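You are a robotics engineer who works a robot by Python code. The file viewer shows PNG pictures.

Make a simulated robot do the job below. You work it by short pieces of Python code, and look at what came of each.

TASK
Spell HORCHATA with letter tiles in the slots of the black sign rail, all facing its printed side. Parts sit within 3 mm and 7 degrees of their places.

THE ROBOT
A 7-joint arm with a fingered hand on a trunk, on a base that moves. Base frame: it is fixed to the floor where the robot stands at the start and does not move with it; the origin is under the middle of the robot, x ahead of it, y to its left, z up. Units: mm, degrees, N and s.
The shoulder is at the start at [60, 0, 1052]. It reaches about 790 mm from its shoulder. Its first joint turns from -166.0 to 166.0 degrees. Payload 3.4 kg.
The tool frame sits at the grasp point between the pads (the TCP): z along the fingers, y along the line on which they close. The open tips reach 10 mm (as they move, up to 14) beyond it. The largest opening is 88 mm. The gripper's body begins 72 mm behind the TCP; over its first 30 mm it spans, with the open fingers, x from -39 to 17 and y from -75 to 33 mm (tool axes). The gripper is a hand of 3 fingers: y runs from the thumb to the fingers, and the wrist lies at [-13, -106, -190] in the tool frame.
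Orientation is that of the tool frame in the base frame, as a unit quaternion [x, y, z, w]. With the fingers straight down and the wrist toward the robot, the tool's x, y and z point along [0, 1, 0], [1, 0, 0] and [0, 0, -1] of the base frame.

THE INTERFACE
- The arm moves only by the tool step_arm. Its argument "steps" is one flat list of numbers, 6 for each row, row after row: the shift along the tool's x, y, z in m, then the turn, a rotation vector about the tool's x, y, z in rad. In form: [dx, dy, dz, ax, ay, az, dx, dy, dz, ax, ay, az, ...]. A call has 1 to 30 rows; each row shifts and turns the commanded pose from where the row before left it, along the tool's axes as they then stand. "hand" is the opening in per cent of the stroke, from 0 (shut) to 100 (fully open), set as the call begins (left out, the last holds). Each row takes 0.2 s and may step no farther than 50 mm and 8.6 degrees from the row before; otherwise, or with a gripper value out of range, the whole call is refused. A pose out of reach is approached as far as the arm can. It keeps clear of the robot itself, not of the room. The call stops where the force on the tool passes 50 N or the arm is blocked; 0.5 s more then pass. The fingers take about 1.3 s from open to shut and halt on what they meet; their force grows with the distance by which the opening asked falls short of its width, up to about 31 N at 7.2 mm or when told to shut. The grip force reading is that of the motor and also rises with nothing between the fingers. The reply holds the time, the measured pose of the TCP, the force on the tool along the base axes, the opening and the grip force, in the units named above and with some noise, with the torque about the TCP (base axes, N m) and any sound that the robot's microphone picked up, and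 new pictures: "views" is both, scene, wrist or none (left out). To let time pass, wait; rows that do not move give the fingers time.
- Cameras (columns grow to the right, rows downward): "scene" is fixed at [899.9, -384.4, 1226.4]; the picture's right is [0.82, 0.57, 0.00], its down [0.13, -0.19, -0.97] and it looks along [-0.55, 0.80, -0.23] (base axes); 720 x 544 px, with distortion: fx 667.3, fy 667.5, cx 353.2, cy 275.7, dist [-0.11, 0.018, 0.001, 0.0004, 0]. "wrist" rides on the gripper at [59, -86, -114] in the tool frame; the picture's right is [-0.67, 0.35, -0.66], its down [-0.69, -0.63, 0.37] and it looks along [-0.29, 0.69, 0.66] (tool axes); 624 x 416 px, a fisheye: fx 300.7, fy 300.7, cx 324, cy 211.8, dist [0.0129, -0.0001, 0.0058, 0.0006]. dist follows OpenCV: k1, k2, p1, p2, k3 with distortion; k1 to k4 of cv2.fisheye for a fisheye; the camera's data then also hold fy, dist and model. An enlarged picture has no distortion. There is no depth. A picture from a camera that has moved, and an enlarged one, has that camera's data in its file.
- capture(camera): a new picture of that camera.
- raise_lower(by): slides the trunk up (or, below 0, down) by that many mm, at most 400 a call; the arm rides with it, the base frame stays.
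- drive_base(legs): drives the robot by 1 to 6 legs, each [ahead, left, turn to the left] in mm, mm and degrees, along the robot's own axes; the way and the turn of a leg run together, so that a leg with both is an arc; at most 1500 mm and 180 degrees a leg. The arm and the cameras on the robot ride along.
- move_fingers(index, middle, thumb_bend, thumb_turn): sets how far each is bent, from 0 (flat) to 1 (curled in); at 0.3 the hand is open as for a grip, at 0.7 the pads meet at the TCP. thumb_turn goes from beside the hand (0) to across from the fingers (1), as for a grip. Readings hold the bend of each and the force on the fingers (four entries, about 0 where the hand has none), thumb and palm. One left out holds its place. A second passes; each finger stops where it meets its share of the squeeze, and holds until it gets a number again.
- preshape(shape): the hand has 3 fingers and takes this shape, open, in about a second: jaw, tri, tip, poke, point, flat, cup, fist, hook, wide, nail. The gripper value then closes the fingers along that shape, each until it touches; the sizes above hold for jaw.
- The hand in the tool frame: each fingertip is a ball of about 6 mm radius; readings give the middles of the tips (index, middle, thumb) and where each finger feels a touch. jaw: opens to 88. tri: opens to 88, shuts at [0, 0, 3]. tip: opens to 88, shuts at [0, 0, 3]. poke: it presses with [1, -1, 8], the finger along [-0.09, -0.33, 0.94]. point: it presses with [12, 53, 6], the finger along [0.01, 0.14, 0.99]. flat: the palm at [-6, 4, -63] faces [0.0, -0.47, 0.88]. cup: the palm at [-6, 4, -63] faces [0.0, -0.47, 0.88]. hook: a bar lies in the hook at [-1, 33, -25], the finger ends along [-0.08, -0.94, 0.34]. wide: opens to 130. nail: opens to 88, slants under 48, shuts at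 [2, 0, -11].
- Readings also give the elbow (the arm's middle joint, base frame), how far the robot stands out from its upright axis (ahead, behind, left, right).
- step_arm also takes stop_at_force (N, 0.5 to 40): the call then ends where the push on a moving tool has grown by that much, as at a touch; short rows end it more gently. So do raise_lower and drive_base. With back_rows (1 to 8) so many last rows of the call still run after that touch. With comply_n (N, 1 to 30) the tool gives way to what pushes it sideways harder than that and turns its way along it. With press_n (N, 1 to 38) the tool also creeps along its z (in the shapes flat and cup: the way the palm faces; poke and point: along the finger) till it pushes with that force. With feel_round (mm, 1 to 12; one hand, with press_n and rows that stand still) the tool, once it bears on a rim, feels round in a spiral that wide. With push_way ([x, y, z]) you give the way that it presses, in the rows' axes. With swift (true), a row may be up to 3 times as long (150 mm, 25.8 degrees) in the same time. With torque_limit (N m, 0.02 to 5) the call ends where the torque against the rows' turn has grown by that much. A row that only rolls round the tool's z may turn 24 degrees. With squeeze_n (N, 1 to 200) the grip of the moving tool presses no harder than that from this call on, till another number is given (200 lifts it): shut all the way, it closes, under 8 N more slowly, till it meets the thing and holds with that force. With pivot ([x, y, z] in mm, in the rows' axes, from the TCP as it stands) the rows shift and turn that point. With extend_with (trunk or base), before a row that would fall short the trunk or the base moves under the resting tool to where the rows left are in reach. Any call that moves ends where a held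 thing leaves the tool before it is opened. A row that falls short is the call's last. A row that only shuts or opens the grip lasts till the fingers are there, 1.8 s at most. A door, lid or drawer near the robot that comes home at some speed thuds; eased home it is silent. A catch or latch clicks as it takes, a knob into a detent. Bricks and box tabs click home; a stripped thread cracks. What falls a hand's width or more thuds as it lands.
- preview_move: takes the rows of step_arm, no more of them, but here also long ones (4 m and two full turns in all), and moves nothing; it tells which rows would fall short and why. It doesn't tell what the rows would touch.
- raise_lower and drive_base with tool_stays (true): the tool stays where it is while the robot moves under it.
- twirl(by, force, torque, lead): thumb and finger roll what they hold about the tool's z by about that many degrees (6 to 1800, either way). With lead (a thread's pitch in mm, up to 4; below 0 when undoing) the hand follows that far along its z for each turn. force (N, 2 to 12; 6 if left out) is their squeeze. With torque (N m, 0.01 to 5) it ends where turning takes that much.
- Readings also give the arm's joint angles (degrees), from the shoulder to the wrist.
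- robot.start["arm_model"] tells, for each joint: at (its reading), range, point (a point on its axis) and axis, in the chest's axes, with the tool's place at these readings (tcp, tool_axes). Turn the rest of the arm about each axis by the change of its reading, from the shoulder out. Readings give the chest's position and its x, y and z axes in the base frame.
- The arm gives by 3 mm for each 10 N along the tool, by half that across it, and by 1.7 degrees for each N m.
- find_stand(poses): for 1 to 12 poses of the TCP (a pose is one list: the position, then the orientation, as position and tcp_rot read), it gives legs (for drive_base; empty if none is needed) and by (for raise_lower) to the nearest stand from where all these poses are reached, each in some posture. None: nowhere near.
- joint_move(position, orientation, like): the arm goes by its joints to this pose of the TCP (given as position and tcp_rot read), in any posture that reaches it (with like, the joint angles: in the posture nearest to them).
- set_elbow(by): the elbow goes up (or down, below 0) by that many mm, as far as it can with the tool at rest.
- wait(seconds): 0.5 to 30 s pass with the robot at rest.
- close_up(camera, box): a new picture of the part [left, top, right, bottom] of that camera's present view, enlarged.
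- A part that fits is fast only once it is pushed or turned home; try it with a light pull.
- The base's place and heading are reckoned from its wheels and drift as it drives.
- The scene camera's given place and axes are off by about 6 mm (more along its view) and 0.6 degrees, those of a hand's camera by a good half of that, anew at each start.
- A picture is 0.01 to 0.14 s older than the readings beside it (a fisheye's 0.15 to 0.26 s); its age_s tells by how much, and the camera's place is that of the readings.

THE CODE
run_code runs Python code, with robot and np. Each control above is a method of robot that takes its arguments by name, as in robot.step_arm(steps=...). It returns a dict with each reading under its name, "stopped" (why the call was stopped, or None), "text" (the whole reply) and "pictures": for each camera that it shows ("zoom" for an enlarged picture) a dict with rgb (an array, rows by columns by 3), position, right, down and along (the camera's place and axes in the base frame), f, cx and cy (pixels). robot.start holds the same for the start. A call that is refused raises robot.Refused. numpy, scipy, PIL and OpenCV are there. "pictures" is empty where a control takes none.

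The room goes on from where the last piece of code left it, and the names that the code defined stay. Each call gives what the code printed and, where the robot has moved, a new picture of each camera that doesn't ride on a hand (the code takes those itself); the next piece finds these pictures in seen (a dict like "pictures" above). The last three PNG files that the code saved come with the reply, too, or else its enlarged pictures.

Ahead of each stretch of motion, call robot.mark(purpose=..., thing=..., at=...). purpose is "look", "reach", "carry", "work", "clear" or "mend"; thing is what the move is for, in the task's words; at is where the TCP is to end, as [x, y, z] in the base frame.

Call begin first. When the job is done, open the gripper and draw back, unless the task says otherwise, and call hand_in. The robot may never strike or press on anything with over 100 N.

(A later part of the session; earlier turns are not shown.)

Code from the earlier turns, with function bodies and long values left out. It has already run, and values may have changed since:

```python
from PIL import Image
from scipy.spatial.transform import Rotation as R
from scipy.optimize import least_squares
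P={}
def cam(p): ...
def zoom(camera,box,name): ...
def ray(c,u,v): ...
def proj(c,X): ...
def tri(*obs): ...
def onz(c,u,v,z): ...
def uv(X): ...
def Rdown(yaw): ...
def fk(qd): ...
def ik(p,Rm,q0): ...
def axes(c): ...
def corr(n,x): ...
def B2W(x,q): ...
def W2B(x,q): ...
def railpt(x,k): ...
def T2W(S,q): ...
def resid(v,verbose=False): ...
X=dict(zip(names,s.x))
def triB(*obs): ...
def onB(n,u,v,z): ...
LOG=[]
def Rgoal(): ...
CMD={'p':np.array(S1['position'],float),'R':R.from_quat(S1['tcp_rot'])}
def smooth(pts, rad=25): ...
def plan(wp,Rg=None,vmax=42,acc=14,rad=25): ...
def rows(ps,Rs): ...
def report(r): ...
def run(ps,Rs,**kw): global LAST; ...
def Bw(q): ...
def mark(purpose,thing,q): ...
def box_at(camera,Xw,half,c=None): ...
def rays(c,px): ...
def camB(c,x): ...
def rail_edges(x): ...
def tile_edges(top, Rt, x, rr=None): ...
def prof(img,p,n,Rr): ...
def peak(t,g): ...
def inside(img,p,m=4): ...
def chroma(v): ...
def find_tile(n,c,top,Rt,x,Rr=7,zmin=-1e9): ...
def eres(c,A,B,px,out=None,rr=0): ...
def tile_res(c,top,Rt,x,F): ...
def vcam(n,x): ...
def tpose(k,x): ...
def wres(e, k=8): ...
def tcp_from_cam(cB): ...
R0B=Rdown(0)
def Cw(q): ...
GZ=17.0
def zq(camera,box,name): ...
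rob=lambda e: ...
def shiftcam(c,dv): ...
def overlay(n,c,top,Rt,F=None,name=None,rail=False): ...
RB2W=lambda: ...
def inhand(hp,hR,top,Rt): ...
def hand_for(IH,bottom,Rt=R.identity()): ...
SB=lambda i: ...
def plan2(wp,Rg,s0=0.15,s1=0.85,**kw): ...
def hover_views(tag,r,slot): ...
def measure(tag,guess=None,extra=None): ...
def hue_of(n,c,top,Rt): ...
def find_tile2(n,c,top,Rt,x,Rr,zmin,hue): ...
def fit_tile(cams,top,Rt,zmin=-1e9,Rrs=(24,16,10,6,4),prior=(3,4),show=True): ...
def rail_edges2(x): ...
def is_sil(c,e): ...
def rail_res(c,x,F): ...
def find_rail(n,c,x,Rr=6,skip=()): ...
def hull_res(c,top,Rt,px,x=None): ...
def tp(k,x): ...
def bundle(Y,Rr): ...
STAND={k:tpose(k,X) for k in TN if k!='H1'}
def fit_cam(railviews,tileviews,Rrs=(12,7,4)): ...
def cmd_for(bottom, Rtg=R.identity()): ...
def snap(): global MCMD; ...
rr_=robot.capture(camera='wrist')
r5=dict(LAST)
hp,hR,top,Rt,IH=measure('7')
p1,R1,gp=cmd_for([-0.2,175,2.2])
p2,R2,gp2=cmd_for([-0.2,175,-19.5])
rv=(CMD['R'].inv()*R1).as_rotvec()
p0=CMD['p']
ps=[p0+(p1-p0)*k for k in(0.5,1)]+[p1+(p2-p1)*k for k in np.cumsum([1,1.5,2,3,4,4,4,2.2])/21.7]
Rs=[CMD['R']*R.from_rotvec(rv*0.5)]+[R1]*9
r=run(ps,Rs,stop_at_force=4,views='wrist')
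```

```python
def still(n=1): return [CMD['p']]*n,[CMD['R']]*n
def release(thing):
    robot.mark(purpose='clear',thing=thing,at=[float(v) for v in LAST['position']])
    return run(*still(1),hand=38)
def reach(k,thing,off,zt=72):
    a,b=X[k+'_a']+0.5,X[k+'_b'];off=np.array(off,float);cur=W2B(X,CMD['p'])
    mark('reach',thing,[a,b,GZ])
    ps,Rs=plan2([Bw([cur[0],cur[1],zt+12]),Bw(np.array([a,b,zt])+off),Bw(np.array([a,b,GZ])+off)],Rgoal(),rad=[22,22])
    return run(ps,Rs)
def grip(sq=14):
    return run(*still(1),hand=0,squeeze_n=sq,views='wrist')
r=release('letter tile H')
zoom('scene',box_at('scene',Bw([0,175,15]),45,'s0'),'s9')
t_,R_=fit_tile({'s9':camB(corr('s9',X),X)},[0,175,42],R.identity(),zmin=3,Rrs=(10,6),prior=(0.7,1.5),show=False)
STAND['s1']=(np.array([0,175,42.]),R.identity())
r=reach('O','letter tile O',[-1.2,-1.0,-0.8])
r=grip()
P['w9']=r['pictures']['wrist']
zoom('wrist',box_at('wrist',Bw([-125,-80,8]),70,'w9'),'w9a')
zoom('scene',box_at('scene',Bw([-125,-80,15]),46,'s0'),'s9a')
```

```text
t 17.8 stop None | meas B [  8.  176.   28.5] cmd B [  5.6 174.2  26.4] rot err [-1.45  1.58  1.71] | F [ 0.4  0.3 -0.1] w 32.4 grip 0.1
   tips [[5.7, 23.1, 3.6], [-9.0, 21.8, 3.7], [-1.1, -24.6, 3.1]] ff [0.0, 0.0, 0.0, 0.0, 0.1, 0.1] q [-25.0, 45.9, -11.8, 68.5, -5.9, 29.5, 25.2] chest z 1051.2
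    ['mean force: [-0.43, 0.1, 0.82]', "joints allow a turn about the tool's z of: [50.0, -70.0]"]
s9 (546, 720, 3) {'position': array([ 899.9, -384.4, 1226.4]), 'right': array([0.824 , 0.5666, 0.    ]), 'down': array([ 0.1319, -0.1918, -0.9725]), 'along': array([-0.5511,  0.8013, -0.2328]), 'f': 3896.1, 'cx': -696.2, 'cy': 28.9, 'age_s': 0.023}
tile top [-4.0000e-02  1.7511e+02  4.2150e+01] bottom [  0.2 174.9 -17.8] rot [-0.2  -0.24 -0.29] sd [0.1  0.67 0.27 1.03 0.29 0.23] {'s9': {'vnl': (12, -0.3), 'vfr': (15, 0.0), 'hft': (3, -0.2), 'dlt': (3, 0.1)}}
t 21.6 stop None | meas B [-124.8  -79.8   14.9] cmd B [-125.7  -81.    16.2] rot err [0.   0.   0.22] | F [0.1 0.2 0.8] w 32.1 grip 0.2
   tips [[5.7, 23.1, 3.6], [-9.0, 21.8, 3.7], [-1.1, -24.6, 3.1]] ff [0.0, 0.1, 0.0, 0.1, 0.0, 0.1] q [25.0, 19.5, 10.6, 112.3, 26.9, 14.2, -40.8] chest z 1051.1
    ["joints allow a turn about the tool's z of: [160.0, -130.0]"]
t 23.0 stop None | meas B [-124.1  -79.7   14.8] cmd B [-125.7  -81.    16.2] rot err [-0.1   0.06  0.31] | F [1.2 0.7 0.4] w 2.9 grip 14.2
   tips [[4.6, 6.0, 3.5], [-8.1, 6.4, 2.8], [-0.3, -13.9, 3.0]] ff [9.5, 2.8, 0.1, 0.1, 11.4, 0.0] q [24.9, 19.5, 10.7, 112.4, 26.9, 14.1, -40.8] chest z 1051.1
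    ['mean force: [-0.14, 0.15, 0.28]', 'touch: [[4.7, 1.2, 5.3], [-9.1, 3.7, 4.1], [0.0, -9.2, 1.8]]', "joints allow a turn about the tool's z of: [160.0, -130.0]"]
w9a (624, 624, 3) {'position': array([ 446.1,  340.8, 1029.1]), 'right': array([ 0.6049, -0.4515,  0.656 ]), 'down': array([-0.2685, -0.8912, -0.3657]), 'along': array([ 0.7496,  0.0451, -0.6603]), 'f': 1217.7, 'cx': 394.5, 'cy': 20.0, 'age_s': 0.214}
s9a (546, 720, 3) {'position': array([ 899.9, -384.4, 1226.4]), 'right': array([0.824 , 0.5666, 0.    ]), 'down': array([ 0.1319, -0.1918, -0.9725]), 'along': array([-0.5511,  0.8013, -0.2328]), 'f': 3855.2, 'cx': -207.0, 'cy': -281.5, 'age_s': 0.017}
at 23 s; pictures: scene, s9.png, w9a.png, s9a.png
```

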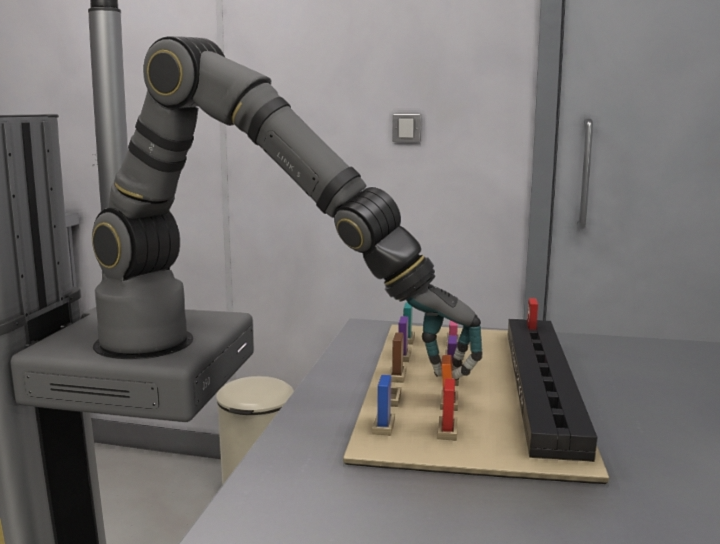

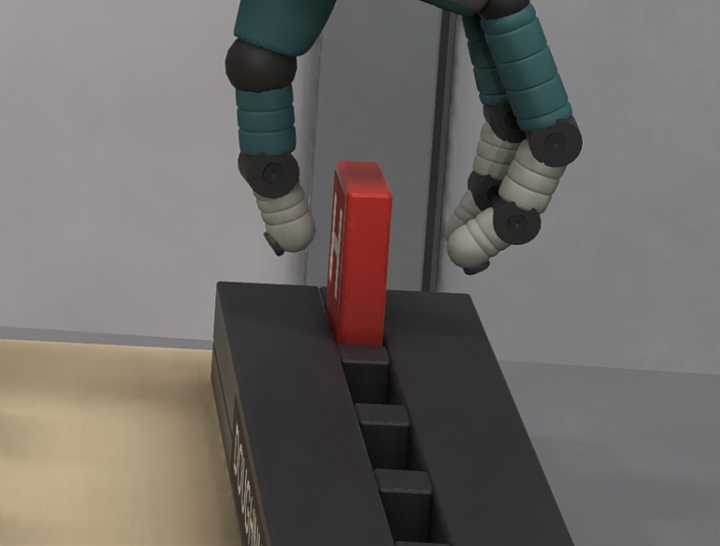

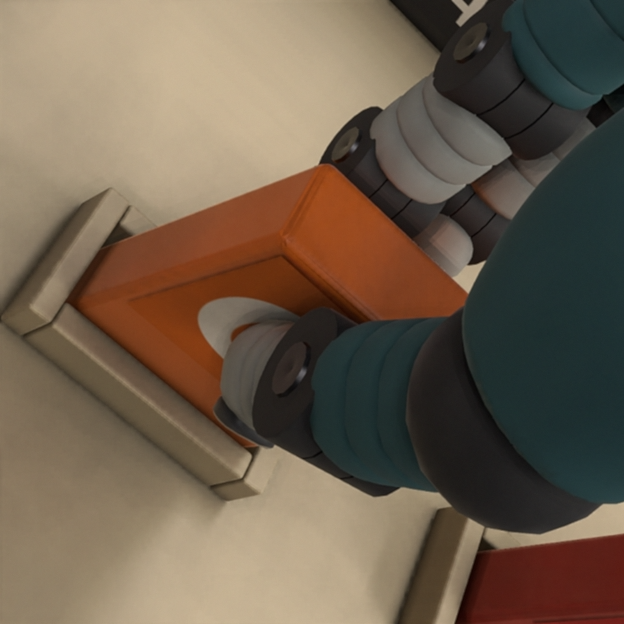

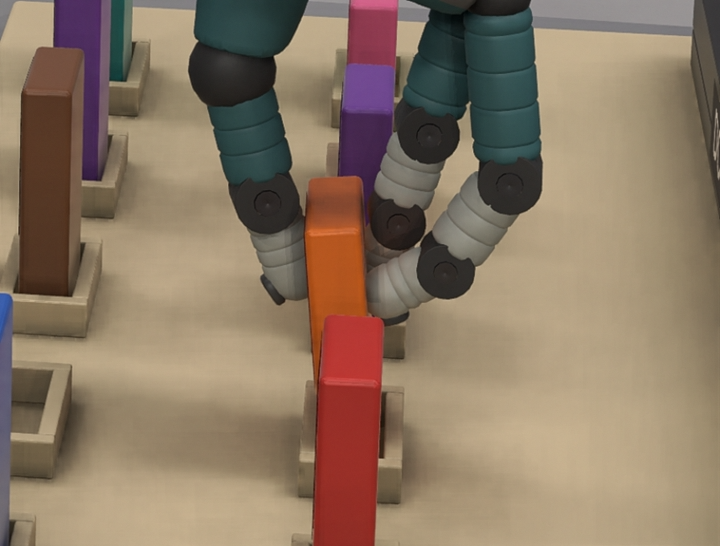

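```python
def nominal_IH(zhand,rot=(-1.0,0.5,0)):
    return np.array([-0.5,-5.7,-(30.3-zhand)]),R0B.inv()*R.from_rotvec(np.radians(rot))
def carry(k,slot,thing,ih,off,da=0,zc=84,zh=5.0):
    global IH
    IH=ih;STAND.pop(k,None);cur=W2B(X,CMD['p']);off=np.array(off,float)
    gp,gR=hand_for(IH,[0,SB(slot),zh])
    mark('carry',thing,gp+[0,0,-zh-18])
    d=np.array([gp[0]-cur[0],gp[1]-cur[1],0]);d/=np.linalg.norm(d)
    wp=[Bw([cur[0]+da,cur[1],zc+4])]
    if cur[0]<-160:
        wp=[Bw([cur[0]+da,cur[1],zc+14])]
    wp+=[Bw(gp+off+[0,0,zc-gp[2]-(0 if cur[0]<-160 else 8)]),Bw(gp+off)]
    ps,Rs=plan2(wp,RB2W()*gR,rad=[26,22])
    B=W2B(X,ps);print(B.round(0).astype(int).tolist())
    ps=list(ps)+[ps[-1]]*2;Rs=Rs+[Rs[-1]]*2
    return run(ps,Rs,views='wrist')
r=carry('O',2,'letter tile O',nominal_IH(15),[-1.5,-1.6,-0.8],da=5)
hover_views('10',r,2)
hp,hR,top,Rt,IH=measure('10');snap()
```

```text
[[-125, -81, 26], [-123, -81, 48], [-117, -74, 82], [-96, -41, 85], [-75, -6, 83], [-54, 28, 81], [-33, 63, 79], [-13, 96, 77], [1, 119, 71], [4, 124, 55], [4, 124, 49]]
t 26.5 stop None | meas B [  5.1 123.9  49.8] cmd B [  4.3 124.2  48.9] rot err [-0.63  0.93  0.06] | F [ 0.5 -0.  -0.6] w 5.4 grip 14.1
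   tips [[5.6, 7.2, 3.9], [-9.5, 7.3, 3.0], [0.8, -11.8, 2.6]] ff [9.3, 4.3, 0.0, 0.1, 13.7, 0.0] q [-16.4, 40.7, -6.9, 72.3, -4.1, 30.2, 15.2] chest z 1051.0
    ['mean force: [-0.15, -0.19, -0.24]', 'touch: [[6.0, 2.5, 4.0], [-9.7, 3.6, 3.3], [1.4, -8.1, 2.2]]', "joints allow a turn about the tool's z of: [60.0, -70.0]"]
cam dv [-0.14  1.19  0.18 -0.02  0.06 -0.08] sd [0.29 0.27 0.22 0.08 0.09 0.04] {'w10a': (62, 0.34), 'w10b': (177, 0.12)}
hand by camera [  6.27 124.45  48.12] [-0.5   0.85  0.15] cmd-hand [-1.94 -0.29  0.8 ]
tile top [  0.83 123.01  64.78] bottom [  2.2  127.29   4.99] rot [ 4.05 -1.46  4.09] sd [0.06 0.06 0.09 0.13 0.07 0.18] {'w10a': {'vnr': (7, -0.5), 'hnb': (20, -0.2), 'vfl': (22, -0.1), 'dlb': (5, 0.2), 'hft': (18, 0.3)}, 's10a': {'vnl': (4, -2.5), 'hnb': (4, 1.0), 'drb': (3, 1.5), 'vfr': (22, -0.2), 'hft': (4, -1.1), 'dlt': (3, -1.4)}}
in hand [ -1.21  -5.3  -16.73] [ 3.22 -0.92  4.23]
at 26 s; pictures: scene, w10a_o.png, s10a_o.png
```

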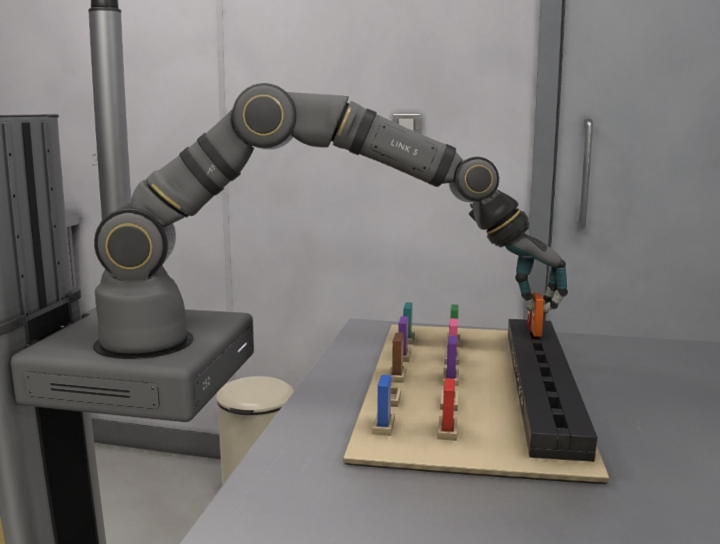

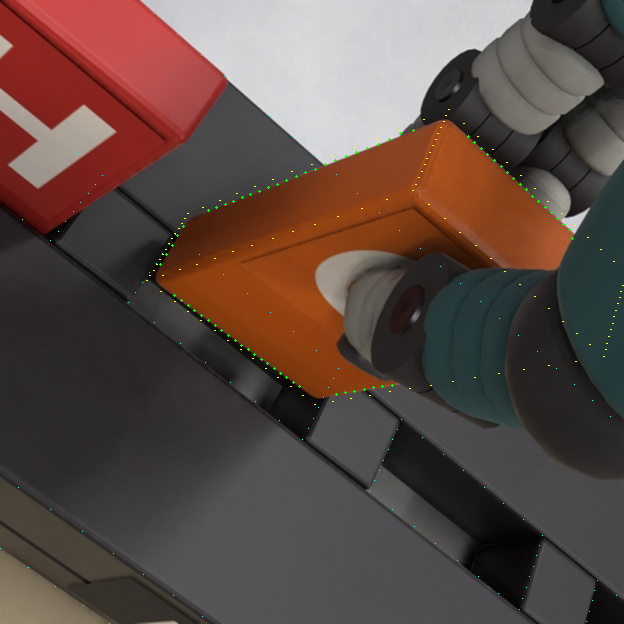

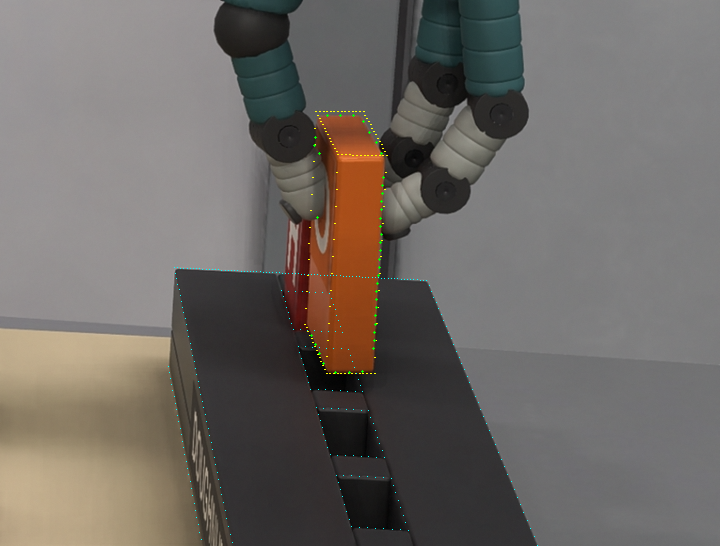

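```python
def insert(slot,thing,bias=(0,0),z1=2.5,zend=-19.5):
    p1,R1,gp=cmd_for([bias[0],SB(slot)+bias[1],z1]);p2,R2,gp2=cmd_for([bias[0],SB(slot)+bias[1],zend])
    mark('carry',thing,gp2)
    rv=(CMD['R'].inv()*R1).as_rotvec();p0=CMD['p']
    ps=[p0+(p1-p0)*np.array([k,k,kz]) for k,kz in((0.55,0.3),(1,0.75))]+[p1]+[p1+(p2-p1)*k for k in np.cumsum([1.5,2,3,4.5,4.5,4,2.2])/21.7]
    Rs=[CMD['R']*R.from_rotvec(rv*0.55)]+[R1]*9
    return run(ps,Rs,stop_at_force=4,views='wrist')
r=insert(2,'letter tile O',bias=(-0.2,0))
hover_views('11',r,2)
hp,hR,top,Rt,IH_=measure('11')
```

```text
t 28.8 stop None | meas B [  4.4 125.3  25.4] cmd B [  2.9 124.6  24.4] rot err [ 0.82 -2.81  4.03] | F [ 0.3 -1.2  1.4] w 5.4 grip 13.7
   tips [[5.6, 7.2, 3.9], [-9.5, 7.3, 3.0], [0.8, -11.8, 2.6]] ff [9.5, 4.8, 0.0, 0.1, 13.9, 0.1] q [-22.3, 44.7, -12.9, 70.3, -8.0, 32.1, 23.5] chest z 1051.1
    ['touch: [[5.4, 3.1, 4.3], [-9.8, 4.2, 3.7], [0.9, -8.9, 2.0]]', "joints allow a turn about the tool's z of: [50.0, -70.0]"]
cam dv [-0.39  0.33  3.02 -0.01 -0.03 -0.07] sd [0.27 0.29 0.22 0.08 0.09 0.04] {'w11a': (24, 0.07), 'w11b': (155, 0.11)}
hand by camera [  4.46 125.93  28.31] [ 0.82 -2.95  3.99] cmd-hand [-1.53 -1.33 -3.9 ]
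tile top [  0.   126.36  44.11] bottom [  0.18 124.89 -15.82] rot [-1.4  -0.19 -1.98] sd [0.07 0.06 0.13 0.19 0.19 0.2 ] {'w11a': {'vnr': (4, 0.8), 'vfl': (20, -0.0), 'hft': (18, 0.1)}, 's11a': {'vnl': (14, -1.1), 'vfr': (18, 0.1), 'hft': (3, -2.8)}}
in hand [ -0.7   -4.67 -15.73] [ 1.57 -1.01  2.  ]
at 29 s; pictures: scene, w11a_o.png, s11a_o.png
```

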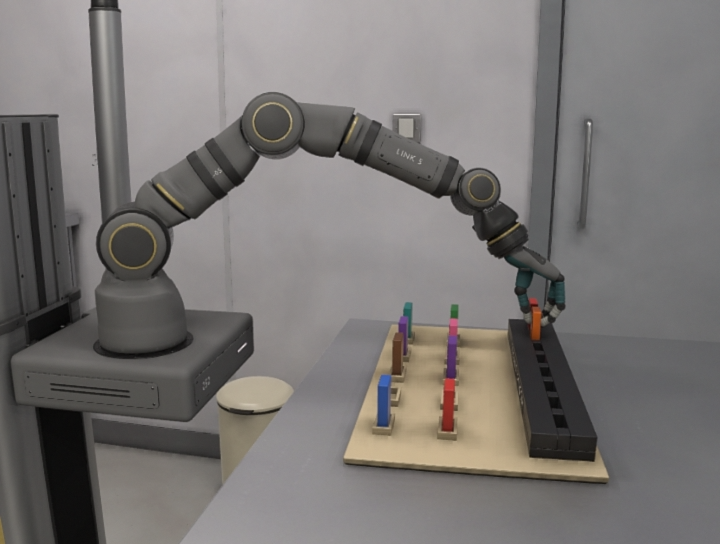

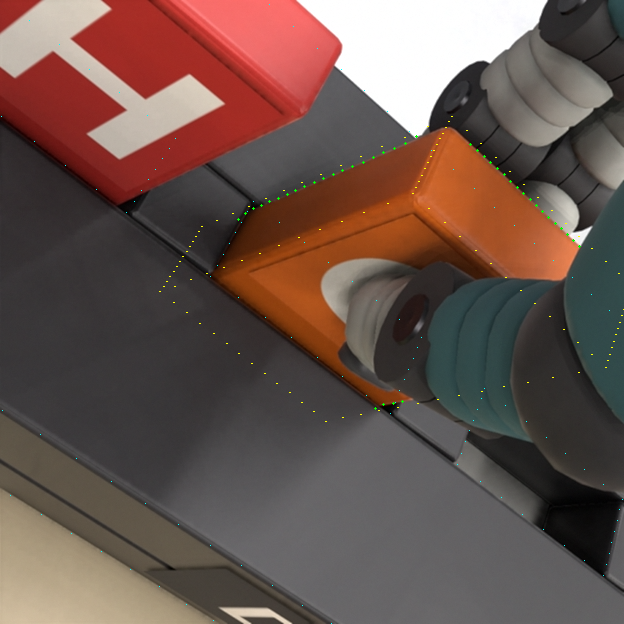

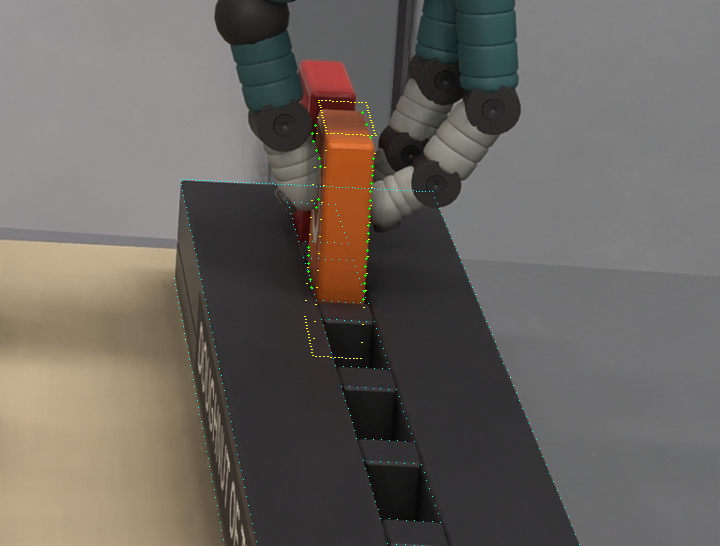

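```python
def check(slot,tag):
    n='s'+tag;zq('scene',box_at('scene',Bw([0,SB(slot),15]),45,'s0'),n)
    c=camB(corr(n,X),X);t_,R_=fit_tile({n:c},[0,SB(slot),42],R.identity(),zmin=3,Rrs=(10,6),prior=(0.7,1.5),show=False)
    overlay(n,c,np.array([0,SB(slot),42.15]),R.identity(),rail=True)
    STAND[f's{slot}']=(np.array([0,SB(slot),42.1]),R.identity());return t_
def reach(k,thing,off,zt=72):
    a,b=X[k+'_a']+5.0,X[k+'_b'];off=np.array(off,float);cur=W2B(X,CMD['p'])
    mark('reach',thing,[a,b,GZ])
    ps,Rs=plan2([Bw([cur[0],cur[1],zt+12]),Bw(np.array([a,b,zt])+off),Bw(np.array([a,b,GZ])+off)],Rgoal(),rad=[22,22])
    return run(ps,Rs)
r=release('letter tile O');t_=check(2,'12')
assert abs(t_[2]-42.1)<1.5
r=reach('R','letter tile R',[-1.5,-1.0,0.5]);zh=W2B(X,r['position'])[2]
r=grip()
assert r['grip_force']>8 and r['width']>1
r=carry('R',3,'letter tile R',nominal_IH(zh,(0,0,1.5)),[-1.8,-1.0,0.0],da=0)
hover_views('13',r,3)
hp,hR,top,Rt,IH=measure('13');snap()
```

```text
t 30.4 stop None | meas B [  4.  125.6  24.6] cmd B [  2.9 124.6  24.4] rot err [ 0.91 -2.87  3.94] | F [-0.9 -0.   0.1] w 33.3 grip 0.1
   tips [[4.5, 23.4, 3.1], [-9.3, 22.7, 3.4], [-0.1, -23.7, 3.1]] ff [0.0, 0.1, 0.0, 0.0, 0.1, 0.1] q [-22.3, 44.8, -12.9, 70.3, -8.0, 32.0, 23.6] chest z 1051.0
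    ['mean force: [0.4, -0.24, 1.15]', "joints allow a turn about the tool's z of: [50.0, -70.0]"]
tile top [-8.0000e-02  1.2517e+02  4.2290e+01] bottom [ 4.0000e-02  1.2489e+02 -1.7660e+01] rot [-0.26 -0.11 -1.07] sd [0.12 0.67 0.29 1.01 0.25 0.33] {'s12': {'vnl': (1, 0.1), 'vfr': (15, 0.0), 'hft': (3, 0.1), 'dlt': (1, -0.1)}}
t 32.9 stop None | meas B [-118.   159.    19.3] cmd B [-121.5  159.    17.5] rot err [0.02 0.26 0.31] | F [-0.2 -0.6 -0.7] w 33.7 grip 0.0
   tips [[4.5, 23.4, 3.1], [-9.8, 22.9, 3.5], [-0.1, -23.7, 3.1]] ff [0.0, 0.1, 0.0, 0.0, 0.0, 0.0] q [-37.8, 22.4, -19.3, 108.3, -19.0, 16.5, 38.2] chest z 1051.0
    ["joints allow a turn about the tool's z of: [120.0, -140.0]"]
t 34.6 stop None | meas B [-118.1  159.    19. ] cmd B [-121.5  159.    17.5] rot err [0.02 0.26 0.31] | F [0.4 0.2 0.8] w 8.8 grip 14.3
   tips [[4.9, 7.6, 2.9], [-9.1, 7.6, 3.4], [-0.1, -14.0, 3.2]] ff [1.7, 0.8, 0.0, 0.0, 2.5, 0.0] q [-37.7, 22.4, -19.3, 108.4, -18.9, 16.5, 38.2] chest z 1051.0
    ['mean force: [0.22, -0.09, 0.3]', 'touch: [[5.6, 3.3, 2.8], [-9.8, 2.7, 2.4], [-0.6, -9.1, 2.7]]', "joints allow a turn about the tool's z of: [120.0, -140.0]"]
[[-122, 159, 26], [-122, 159, 48], [-116, 156, 81], [-86, 135, 85], [-54, 114, 82], [-24, 93, 79], [-3, 79, 74], [4, 75, 60], [4, 74, 54]]
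t 36.9 stop None | meas B [ 6.6 75.8 54. ] cmd B [ 3.9 74.4 54. ] rot err [0.12 0.19 1.55] | F [ 0.7 -0.4 -0.5] w 6.3 grip 14.1
   tips [[4.9, 7.6, 2.9], [-8.4, 7.7, 3.8], [0.5, -11.2, 2.2]] ff [7.9, 5.8, 0.0, 0.1, 13.6, 0.0] q [-11.5, 39.1, -7.2, 73.6, -0.5, 30.8, 8.6] chest z 1051.0
    ['mean force: [0.01, 0.32, -0.49]', 'touch: [[4.7, 5.0, 3.4], [-7.8, 4.0, 2.6], [0.2, -7.8, 3.4]]', "joints allow a turn about the tool's z of: [60.0, -60.0]"]
cam dv [-1.37  0.94  2.24 -0.1   0.16  0.03] sd [0.32 0.3  0.26 0.08 0.09 0.05] {'w13a': (65, 0.36), 'w13b': (189, 0.19)}
hand by camera [ 5.78 74.74 56.84] [ 0.11 -0.02  1.45] cmd-hand [-1.87 -0.39 -2.85]
tile top [ 3.92 75.   66.11] bottom [ 0.31 77.25  6.31] rot [ 1.97  3.57 -6.08] sd [0.05 0.05 0.09 0.13 0.13 0.21] {'w13a': {'vnr': (11, -0.0), 'hnb': (17, 0.1), 'vfl': (22, -0.0), 'dlb': (5, 0.9), 'hft': (17, 1.7)}, 's13a': {'vnl': (19, -0.4), 'hnb': (4, 2.4), 'drb': (3, 0.4), 'vfr': (22, -0.2), 'hft': (2, -2.0), 'dlt': (3, -0.6)}}
in hand [ 0.21 -1.88 -9.27] [ 1.95  3.48 -4.63]
at 37 s; pictures: scene, s12_o.png, w13a_o.png, s13a_o.png
```

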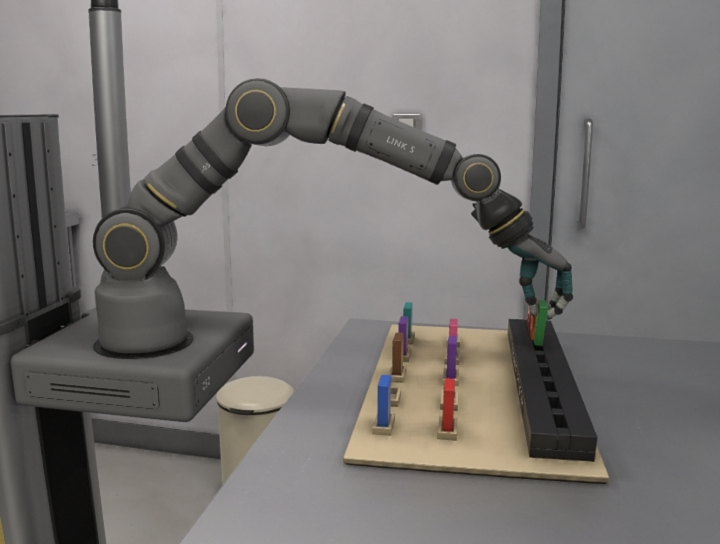

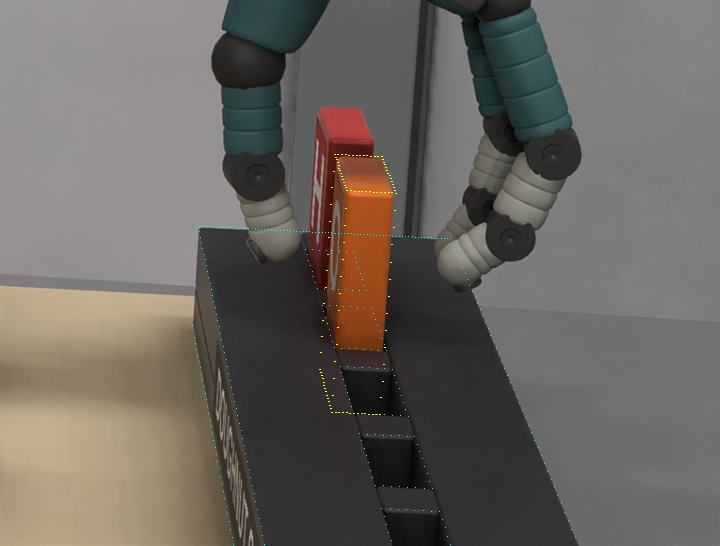

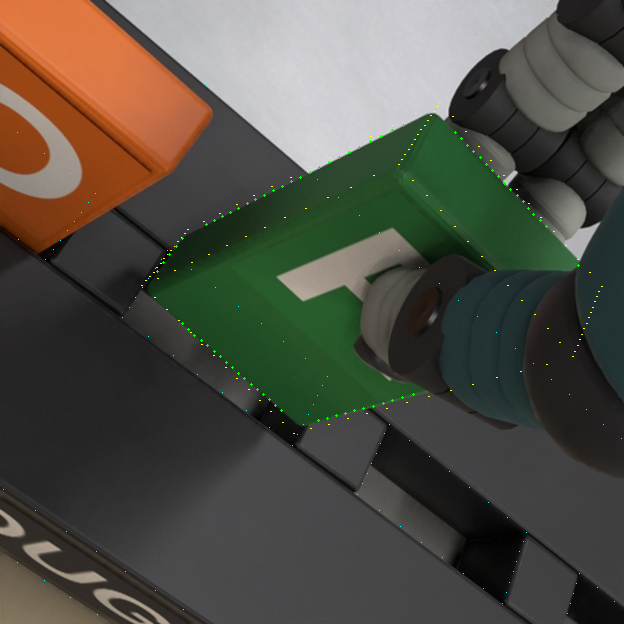

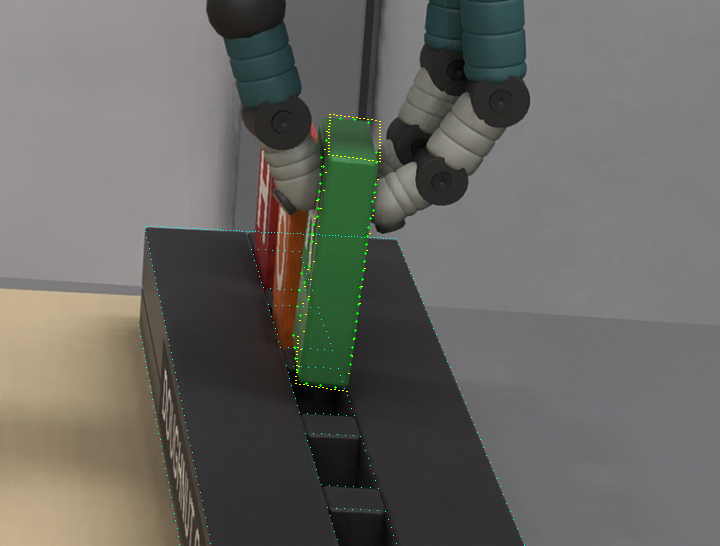

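```python
def joint(tag,top,Rt,dv=np.zeros(6),Rrs=(8,5,4),show=True):
    a,b,s_='w'+tag+'a','w'+tag+'b','s'+tag+'a'
    base={n:camB(corr(n,X),X) for n in(a,b,s_)};piv=np.array([0,0,-17.]);top0,R0_=top,Rt
    def pose(v):
        Rn=R.from_rotvec(np.radians(v[3:6]))*R0_;return top0+R0_.apply(piv)+v[:3]-Rn.apply(piv),Rn
    cm=lambda n,v:base[n] if n==s_ else shiftcam(base[n],v[6:])
    v=np.r_[np.zeros(6),dv]
    for Rr in Rrs:
        FR={n:find_rail(n,cm(n,v),X,Rr) for n in(a,b)}
        FF={n:find_tile2(n,cm(n,v),*pose(v),X,Rr+1,1.0,hue_of(n,cm(n,v),*pose(v))) for n in(a,s_)}
        PX={n:np.vstack(list(F.values())) for n,F in FF.items() if F};sc=max(1,Rr/5)
        f=lambda v:np.concatenate([wres(rob(rail_res(cm(n,v),X,F)/sc)) for n,F in FR.items()]+[wres(rob(hull_res(cm(n,v),*pose(v),px)/sc)) for n,px in PX.items()]+[v[:3]/3,v[3:6]/4,v[6:9]/0.7,v[9:]/0.1])
        s=least_squares(f,v,max_nfev=25);v=s.x
    top,Rt=pose(v);hp,hR=tcp_from_cam(cm(a,v));ih=inhand(hp,hR,top,Rt)
    print('JOINT dv',v[6:].round(2),'hand',hp.round(2),'cmd-hand',(W2B(X,CMD['p'])-hp).round(2))
    print('  top',top.round(2),'bottom',(top+Rt.apply([0,0,-X['th']])).round(2),'rot',np.degrees(Rt.as_rotvec()).round(2),'in hand',ih[0].round(2),np.degrees((R0B*ih[1]).as_rotvec()).round(2))
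    print('  ',{n:{k:(len(p),float(np.median(hull_res(cm(n,v),top,Rt,p)).round(1))) for k,p in F.items()} for n,F in FF.items()})
    print('  ',{n:{k:(len(p),float(np.median(rail_res(cm(n,v),X,{k:p})).round(1))) for k,p in F.items()} for n,F in FR.items()})
    if show:
        overlay(a,cm(a,v),top,Rt,{**FF[a],**FR[a]},rail=True);overlay(s_,cm(s_,v),top,Rt,FF[s_],rail=True)
    return hp,hR,top,Rt,ih
np.set_printoptions(suppress=True)
hp,hR,top,Rt,IH=joint('13',top,Rt,np.array([-0.5,0.4,0.8,0,0,0]));snap()
```

```text
JOINT dv [-1.49  0.86  1.87 -0.11  0.08  0.01] hand [ 5.8  74.61 56.59] cmd-hand [-1.89 -0.26 -2.6 ]
  top [ 3.84 74.92 66.08] bottom [ 0.3  77.18  6.27] rot [ 1.98  3.5  -5.97] in hand [ 0.26 -1.97 -9.48] [ 1.96  3.5  -4.5 ]
   {'w13a': {'vnr': (11, -0.1), 'hnb': (17, 0.1), 'vfl': (22, -0.1), 'dlb': (5, 0.9), 'hft': (18, 1.7)}, 's13a': {'vnl': (19, -0.9), 'hnb': (4, 2.4), 'drb': (3, 0.2), 'vfr': (22, -0.3), 'hft': (2, -3.1), 'dlt': (3, -0.4)}}
   {'w13a': {'far': (16, 0.0), '3n': (10, -0.8), '3l': (5, 0.8), '4n': (9, -0.6), '4f': (10, 0.3), '4r': (5, 0.5), '4l': (5, -0.2), '5f': (3, 0.3), '5l': (3, -0.7)}, 'w13b': {'far': (38, -0.1), 'nb': (76, -0.5), '3n': (10, -0.4), '3r': (1, 0.7), '3l': (2, 0.2), '4n': (10, -0.2), '4f': (10, 0.2), '4r': (5, 0.1), '4l': (5, -0.5), '5n': (10, -0.2), '5f': (10, 0.1), '5r': (5, -0.2), '5l': (4, -0.5), '6n': (2, -0.2), '6l': (4, -0.6)}}
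at 37 s; pictures: w13a_o.png, s13a_o.png
```

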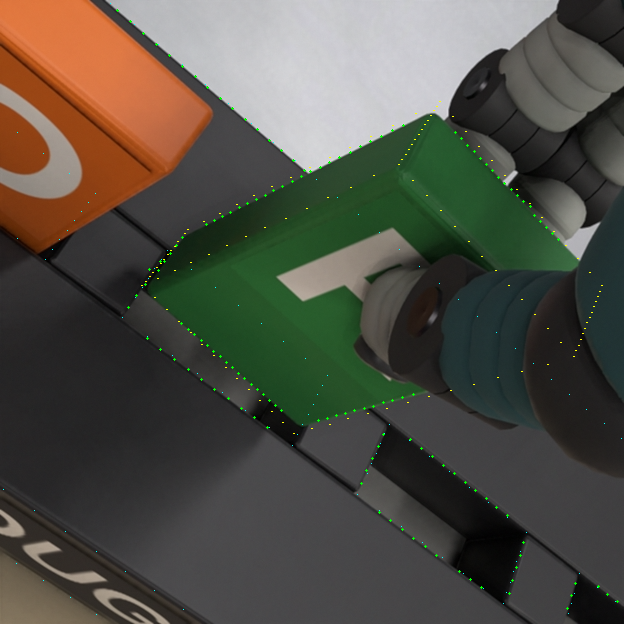

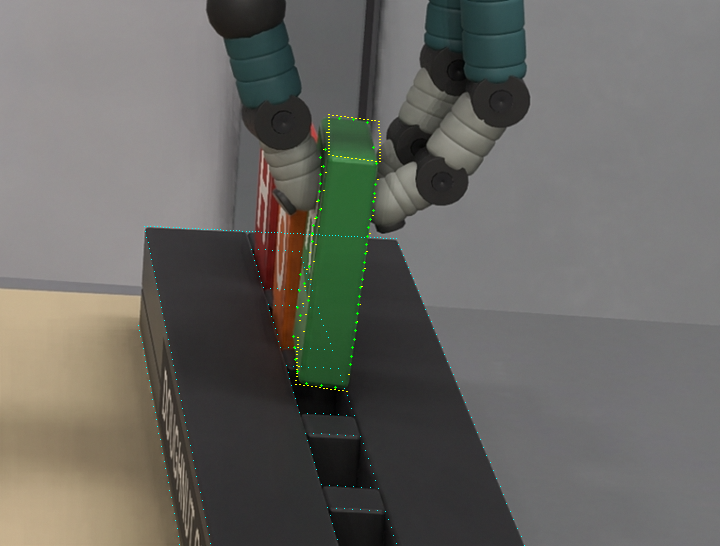

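```python
cw=shiftcam(camB(corr('w13a',X),X),np.array([-1.49,0.86,1.87,-0.11,0.08,0.01]));cs=camB(corr('s13a',X),X)
for y0 in(-6,-2):
    fit_tile({'w13a':cw},top,R.from_rotvec(np.radians([2,3.5,y0])),Rrs=(12,8,4),show=False)
    fit_tile({'s13a':cs},top,R.from_rotvec(np.radians([2,3.5,y0])),Rrs=(12,8,4),prior=(1,2),show=False)
Image.fromarray(P['s13a']['rgb']).crop((250,100,450,400)).resize((700,1050),Image.BICUBIC).save('crop.png')
```

```text
tile top [ 2.6  75.71 67.98] bottom [-0.68 77.77  8.15] rot [ 1.89  3.19 -2.85] sd [0.26 0.15 0.35 0.13 0.19 0.24] {'w13a': {'vnr': (11, -0.0), 'hnb': (20, 0.0), 'vfl': (22, 0.0), 'dlb': (5, 0.0), 'hft': (22, 0.0)}}
tile top [ 3.73 74.99 66.03] bottom [ 0.46 76.99  6.2 ] rot [ 1.73  3.23 -6.39] sd [0.14 0.93 0.33 1.05 0.24 0.24] {'s13a': {'vnl': (17, -0.4), 'hnb': (4, 3.1), 'drb': (3, -0.1), 'vfr': (22, 0.1), 'hft': (2, -2.4), 'dlt': (3, 0.1)}}
tile top [ 2.59 75.71 67.99] bottom [-0.69 77.77  8.17] rot [ 1.89  3.18 -2.84] sd [0.26 0.15 0.35 0.13 0.19 0.24] {'w13a': {'vnr': (11, -0.0), 'hnb': (20, 0.0), 'vfl': (22, 0.0), 'dlb': (5, 0.0), 'hft': (22, 0.0)}}
tile top [ 3.75 74.98 66.03] bottom [ 0.47 76.95  6.2 ] rot [ 1.71  3.24 -6.42] sd [0.14 0.93 0.34 1.06 0.22 0.23] {'s13a': {'vnl': (19, -0.1), 'hnb': (4, 3.1), 'drb': (3, -0.1), 'vfr': (22, 0.1), 'hft': (2, -2.5), 'dlt': (3, 0.0)}}
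at 37 s; pictures: crop.png
```

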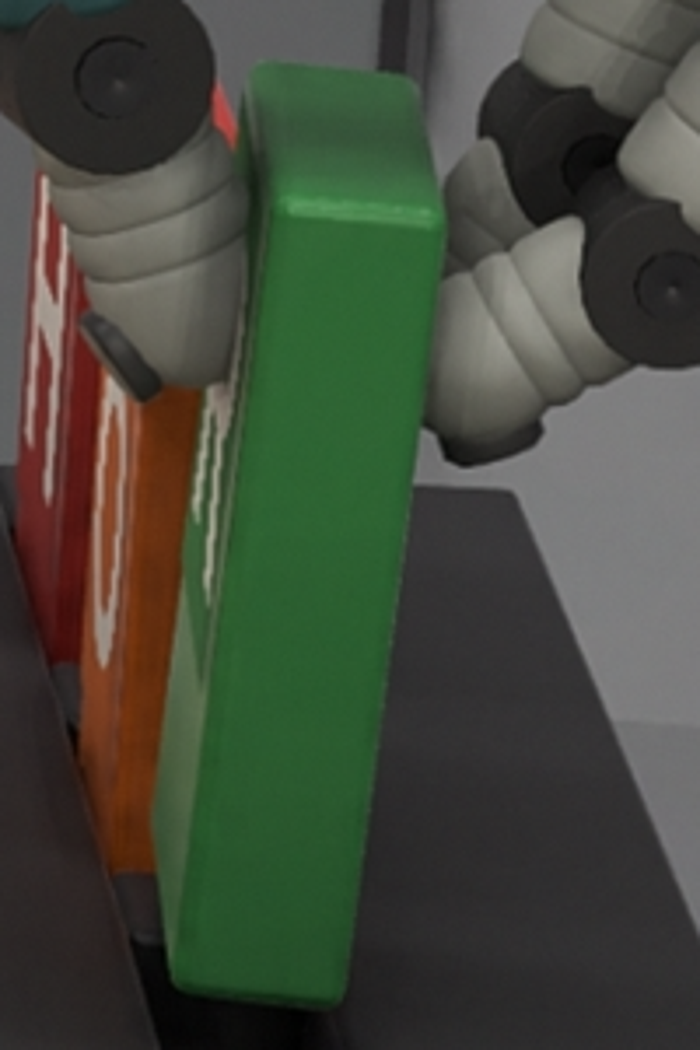

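```python
_ft2=find_tile2
def find_tile2(n,c,top,Rt,x,Rr,zmin,hue):
    F=_ft2(n,c,top,Rt,x,Rr,zmin,hue)
    if n[0]=='s':F={k:v for k,v in F.items() if k not in('vnl','hnb','hnt','hft')}
    return F
def measure(tag,guess=None,show=True):
    a,b,s_='w'+tag+'a','w'+tag+'b','s'+tag+'a'
    dv=fit_cam([a,b],{},Rrs=(14,8,4))
    cw=shiftcam(camB(corr(a,X),X),dv);hp,hR=tcp_from_cam(cw);ih=guess or IH
    print('hand by camera',hp.round(2),'cmd-hand',(W2B(X,CMD['p'])-hp).round(2))
    top,Rt=fit_tile({a:cw},hp+hR.apply(ih[0]),hR*ih[1],zmin=1,Rrs=(34,24,16,10,6,4),show=False)
    return joint(tag,top,Rt,dv,show=show)
r5=dict(LAST);r5['pictures']=robot.capture(camera='wrist')['pictures']
hover_views('14',r5,3)
hp,hR,top,Rt,IH=measure('14');snap()
```

```text
cam dv [-1.41  0.92  2.28 -0.09  0.16  0.04] sd [0.32 0.3  0.22 0.08 0.09 0.05] {'w14a': (73, 0.32), 'w14b': (193, 0.17)}
hand by camera [ 5.75 74.74 56.87] cmd-hand [-1.84 -0.39 -2.88]
tile top [ 2.58 75.83 68.25] bottom [-0.8  77.9   8.43] rot [ 1.9   3.28 -2.83] sd [0.26 0.15 0.35 0.13 0.19 0.24] {'w14a': {'vnr': (11, -0.0), 'hnb': (20, -0.0), 'vfl': (22, 0.0), 'dlb': (5, 0.0), 'hft': (22, 0.0)}}
JOINT dv [-1.47  0.68  1.68 -0.09  0.06  0.  ] hand [ 5.86 74.46 56.41] cmd-hand [-1.94 -0.11 -2.42]
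  top [ 3.11 75.33 67.22] bottom [-0.36 77.43  7.4 ] rot [ 1.92  3.37 -3.06] in hand [  0.79  -2.77 -10.8 ] [ 1.89  3.38 -1.58]
   {'w14a': {'vnr': (11, 0.5), 'hnb': (20, 0.1), 'vfl': (22, 0.1), 'dlb': (5, 0.3), 'hft': (22, 0.2)}, 's14a': {'drb': (3, 5.0), 'vfr': (22, 0.0), 'dlt': (3, -4.6)}}
   {'w14a': {'far': (17, -0.1), 'nb': (6, -1.0), '3n': (10, -0.8), '3l': (5, 1.3), '4n': (8, -0.8), '4f': (10, 0.2), '4r': (5, 0.4), '4l': (5, 0.0), '5f': (3, 0.2), '5l': (3, -0.9)}, 'w14b': {'far': (38, -0.2), 'nb': (84, -0.6), '3n': (10, -0.4), '3r': (1, 0.7), '3l': (2, 0.4), '4n': (10, -0.3), '4f': (10, 0.1), '4r': (5, 0.0), '4l': (5, -0.4), '5n': (10, -0.3), '5f': (10, 0.1), '5r': (5, -0.3), '5l': (4, -0.6), '6n': (2, -0.3), '6l': (4, -0.8)}}
at 37 s; pictures: w14a_o.png, s14a_o.png
```

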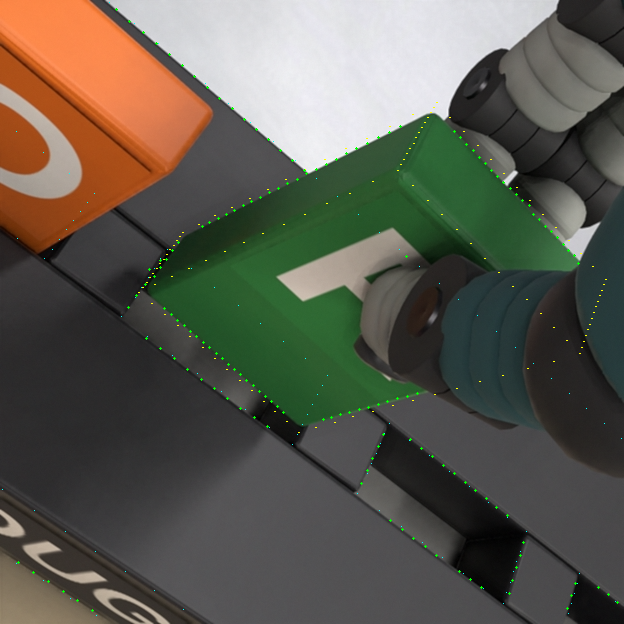

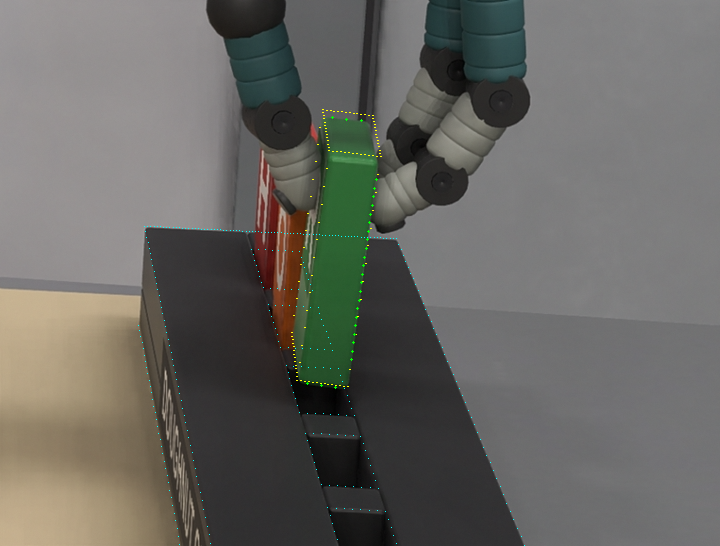

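```python
def measure(tag,guess=None,show=True):
    a,b,s_='w'+tag+'a','w'+tag+'b','s'+tag+'a'
    dv=fit_cam([a,b],{},Rrs=(14,8,4))
    cw=shiftcam(camB(corr(a,X),X),dv);hp,hR=tcp_from_cam(cw);ih=guess or IH
    top,Rt=fit_tile({a:cw},hp+hR.apply(ih[0]),hR*ih[1],zmin=1,Rrs=(34,24,16,10,6,4),show=False)
    ih=inhand(hp,hR,top,Rt);cs=camB(corr(s_,X),X);v=np.zeros(3)
    if show:overlay(a,cw,top,Rt,rail=True)
    for Rr in(14,8,5):
        F=find_tile2(s_,cs,top+v,Rt,X,Rr,1,hue_of(s_,cs,top+v,Rt))
        if not F:break
        px=np.vstack(list(F.values()))
        v=least_squares(lambda v:np.r_[wres(rob(hull_res(cs,top+v,Rt,px)/max(1,Rr/4))),v/[1.5,0.3,3]],v).x
    rd=W2B(X,LAST['position']);v[1]+=0.35*(rd[1]-hp[1])
    print('  hand by camera',hp.round(2),'read',rd.round(2),'scene shift',v.round(2),{k:(len(p),float(np.median(hull_res(cs,top+v,Rt,p)).round(1))) for k,p in F.items()})
    top=top+v;hp=hp+v
    print('  NOW bottom',(top+Rt.apply([0,0,-X['th']])).round(2),'rot',np.degrees(Rt.as_rotvec()).round(2),'in hand',ih[0].round(2),np.degrees((R0B*ih[1]).as_rotvec()).round(2),'cmd-hand',(W2B(X,CMD['p'])-hp).round(2))
    if show:overlay(s_,cs,top,Rt,F,rail=True)
    return hp,hR,top,Rt,ih
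hp,hR,top,Rt,IH=measure('14',show=False);snap()
bt=top+Rt.apply([0,0,-X['th']]);assert abs(bt[2]-6.2)<1 and abs(bt[0])<1
r=insert(3,'letter tile R')
zoom('scene',box_at('scene',Bw([0,75,15]),45,'s0'),'s15')
```

```text
cam dv [-1.41  0.92  2.28 -0.09  0.16  0.04] sd [0.32 0.3  0.22 0.08 0.09 0.05] {'w14a': (73, 0.32), 'w14b': (193, 0.17)}
tile top [ 2.54 75.85 68.29] bottom [-0.82 77.92  8.47] rot [ 1.9   3.26 -2.81] sd [0.26 0.15 0.35 0.13 0.19 0.24] {'w14a': {'vnr': (11, -0.0), 'hnb': (20, 0.0), 'vfl': (22, 0.0), 'dlb': (5, -0.0), 'hft': (22, -0.0)}}
  hand by camera [ 5.75 74.74 56.87] read [ 6.62 75.82 54.04] scene shift [ 0.45  0.35 -2.4 ] {'drb': (3, 1.0), 'vfr': (22, 0.3), 'dlt': (3, -0.3)}
  NOW bottom [-0.37 78.27  6.07] rot [ 1.9   3.26 -2.81] in hand [  1.02  -3.26 -11.42] [ 1.87  3.17 -1.37] cmd-hand [-2.29 -0.74 -0.48]
t 39.3 stop None | meas B [ 2.9 74.8 30.9] cmd B [ 1.6 73.  28.8] rot err [-3.38 -1.95 -1.38] | F [0.1 0.5 1.2] w 6.6 grip 14.2
   tips [[4.9, 7.6, 2.9], [-8.1, 7.0, 3.0], [0.6, -12.3, 3.2]] ff [7.8, 6.5, 0.0, 0.0, 14.5, 0.0] q [-12.1, 38.6, -7.2, 80.2, -2.0, 21.4, 6.9] chest z 1051.0
    ['touch: [[5.8, 4.1, 3.4], [-8.7, 3.8, 2.7], [0.9, -8.1, 2.7]]', "joints allow a turn about the tool's z of: [70.0, -70.0]"]
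s15 (546, 720, 3) {'position': array([ 899.9, -384.4, 1226.4]), 'right': array([0.824 , 0.5666, 0.    ]), 'down': array([ 0.1319, -0.1918, -0.9725]), 'along': array([-0.5511,  0.8013, -0.2328]), 'f': 3882.4, 'cx': -734.8, 'cy': -88.4, 'age_s': 0.028}
at 39 s; pictures: scene, s15.png
```

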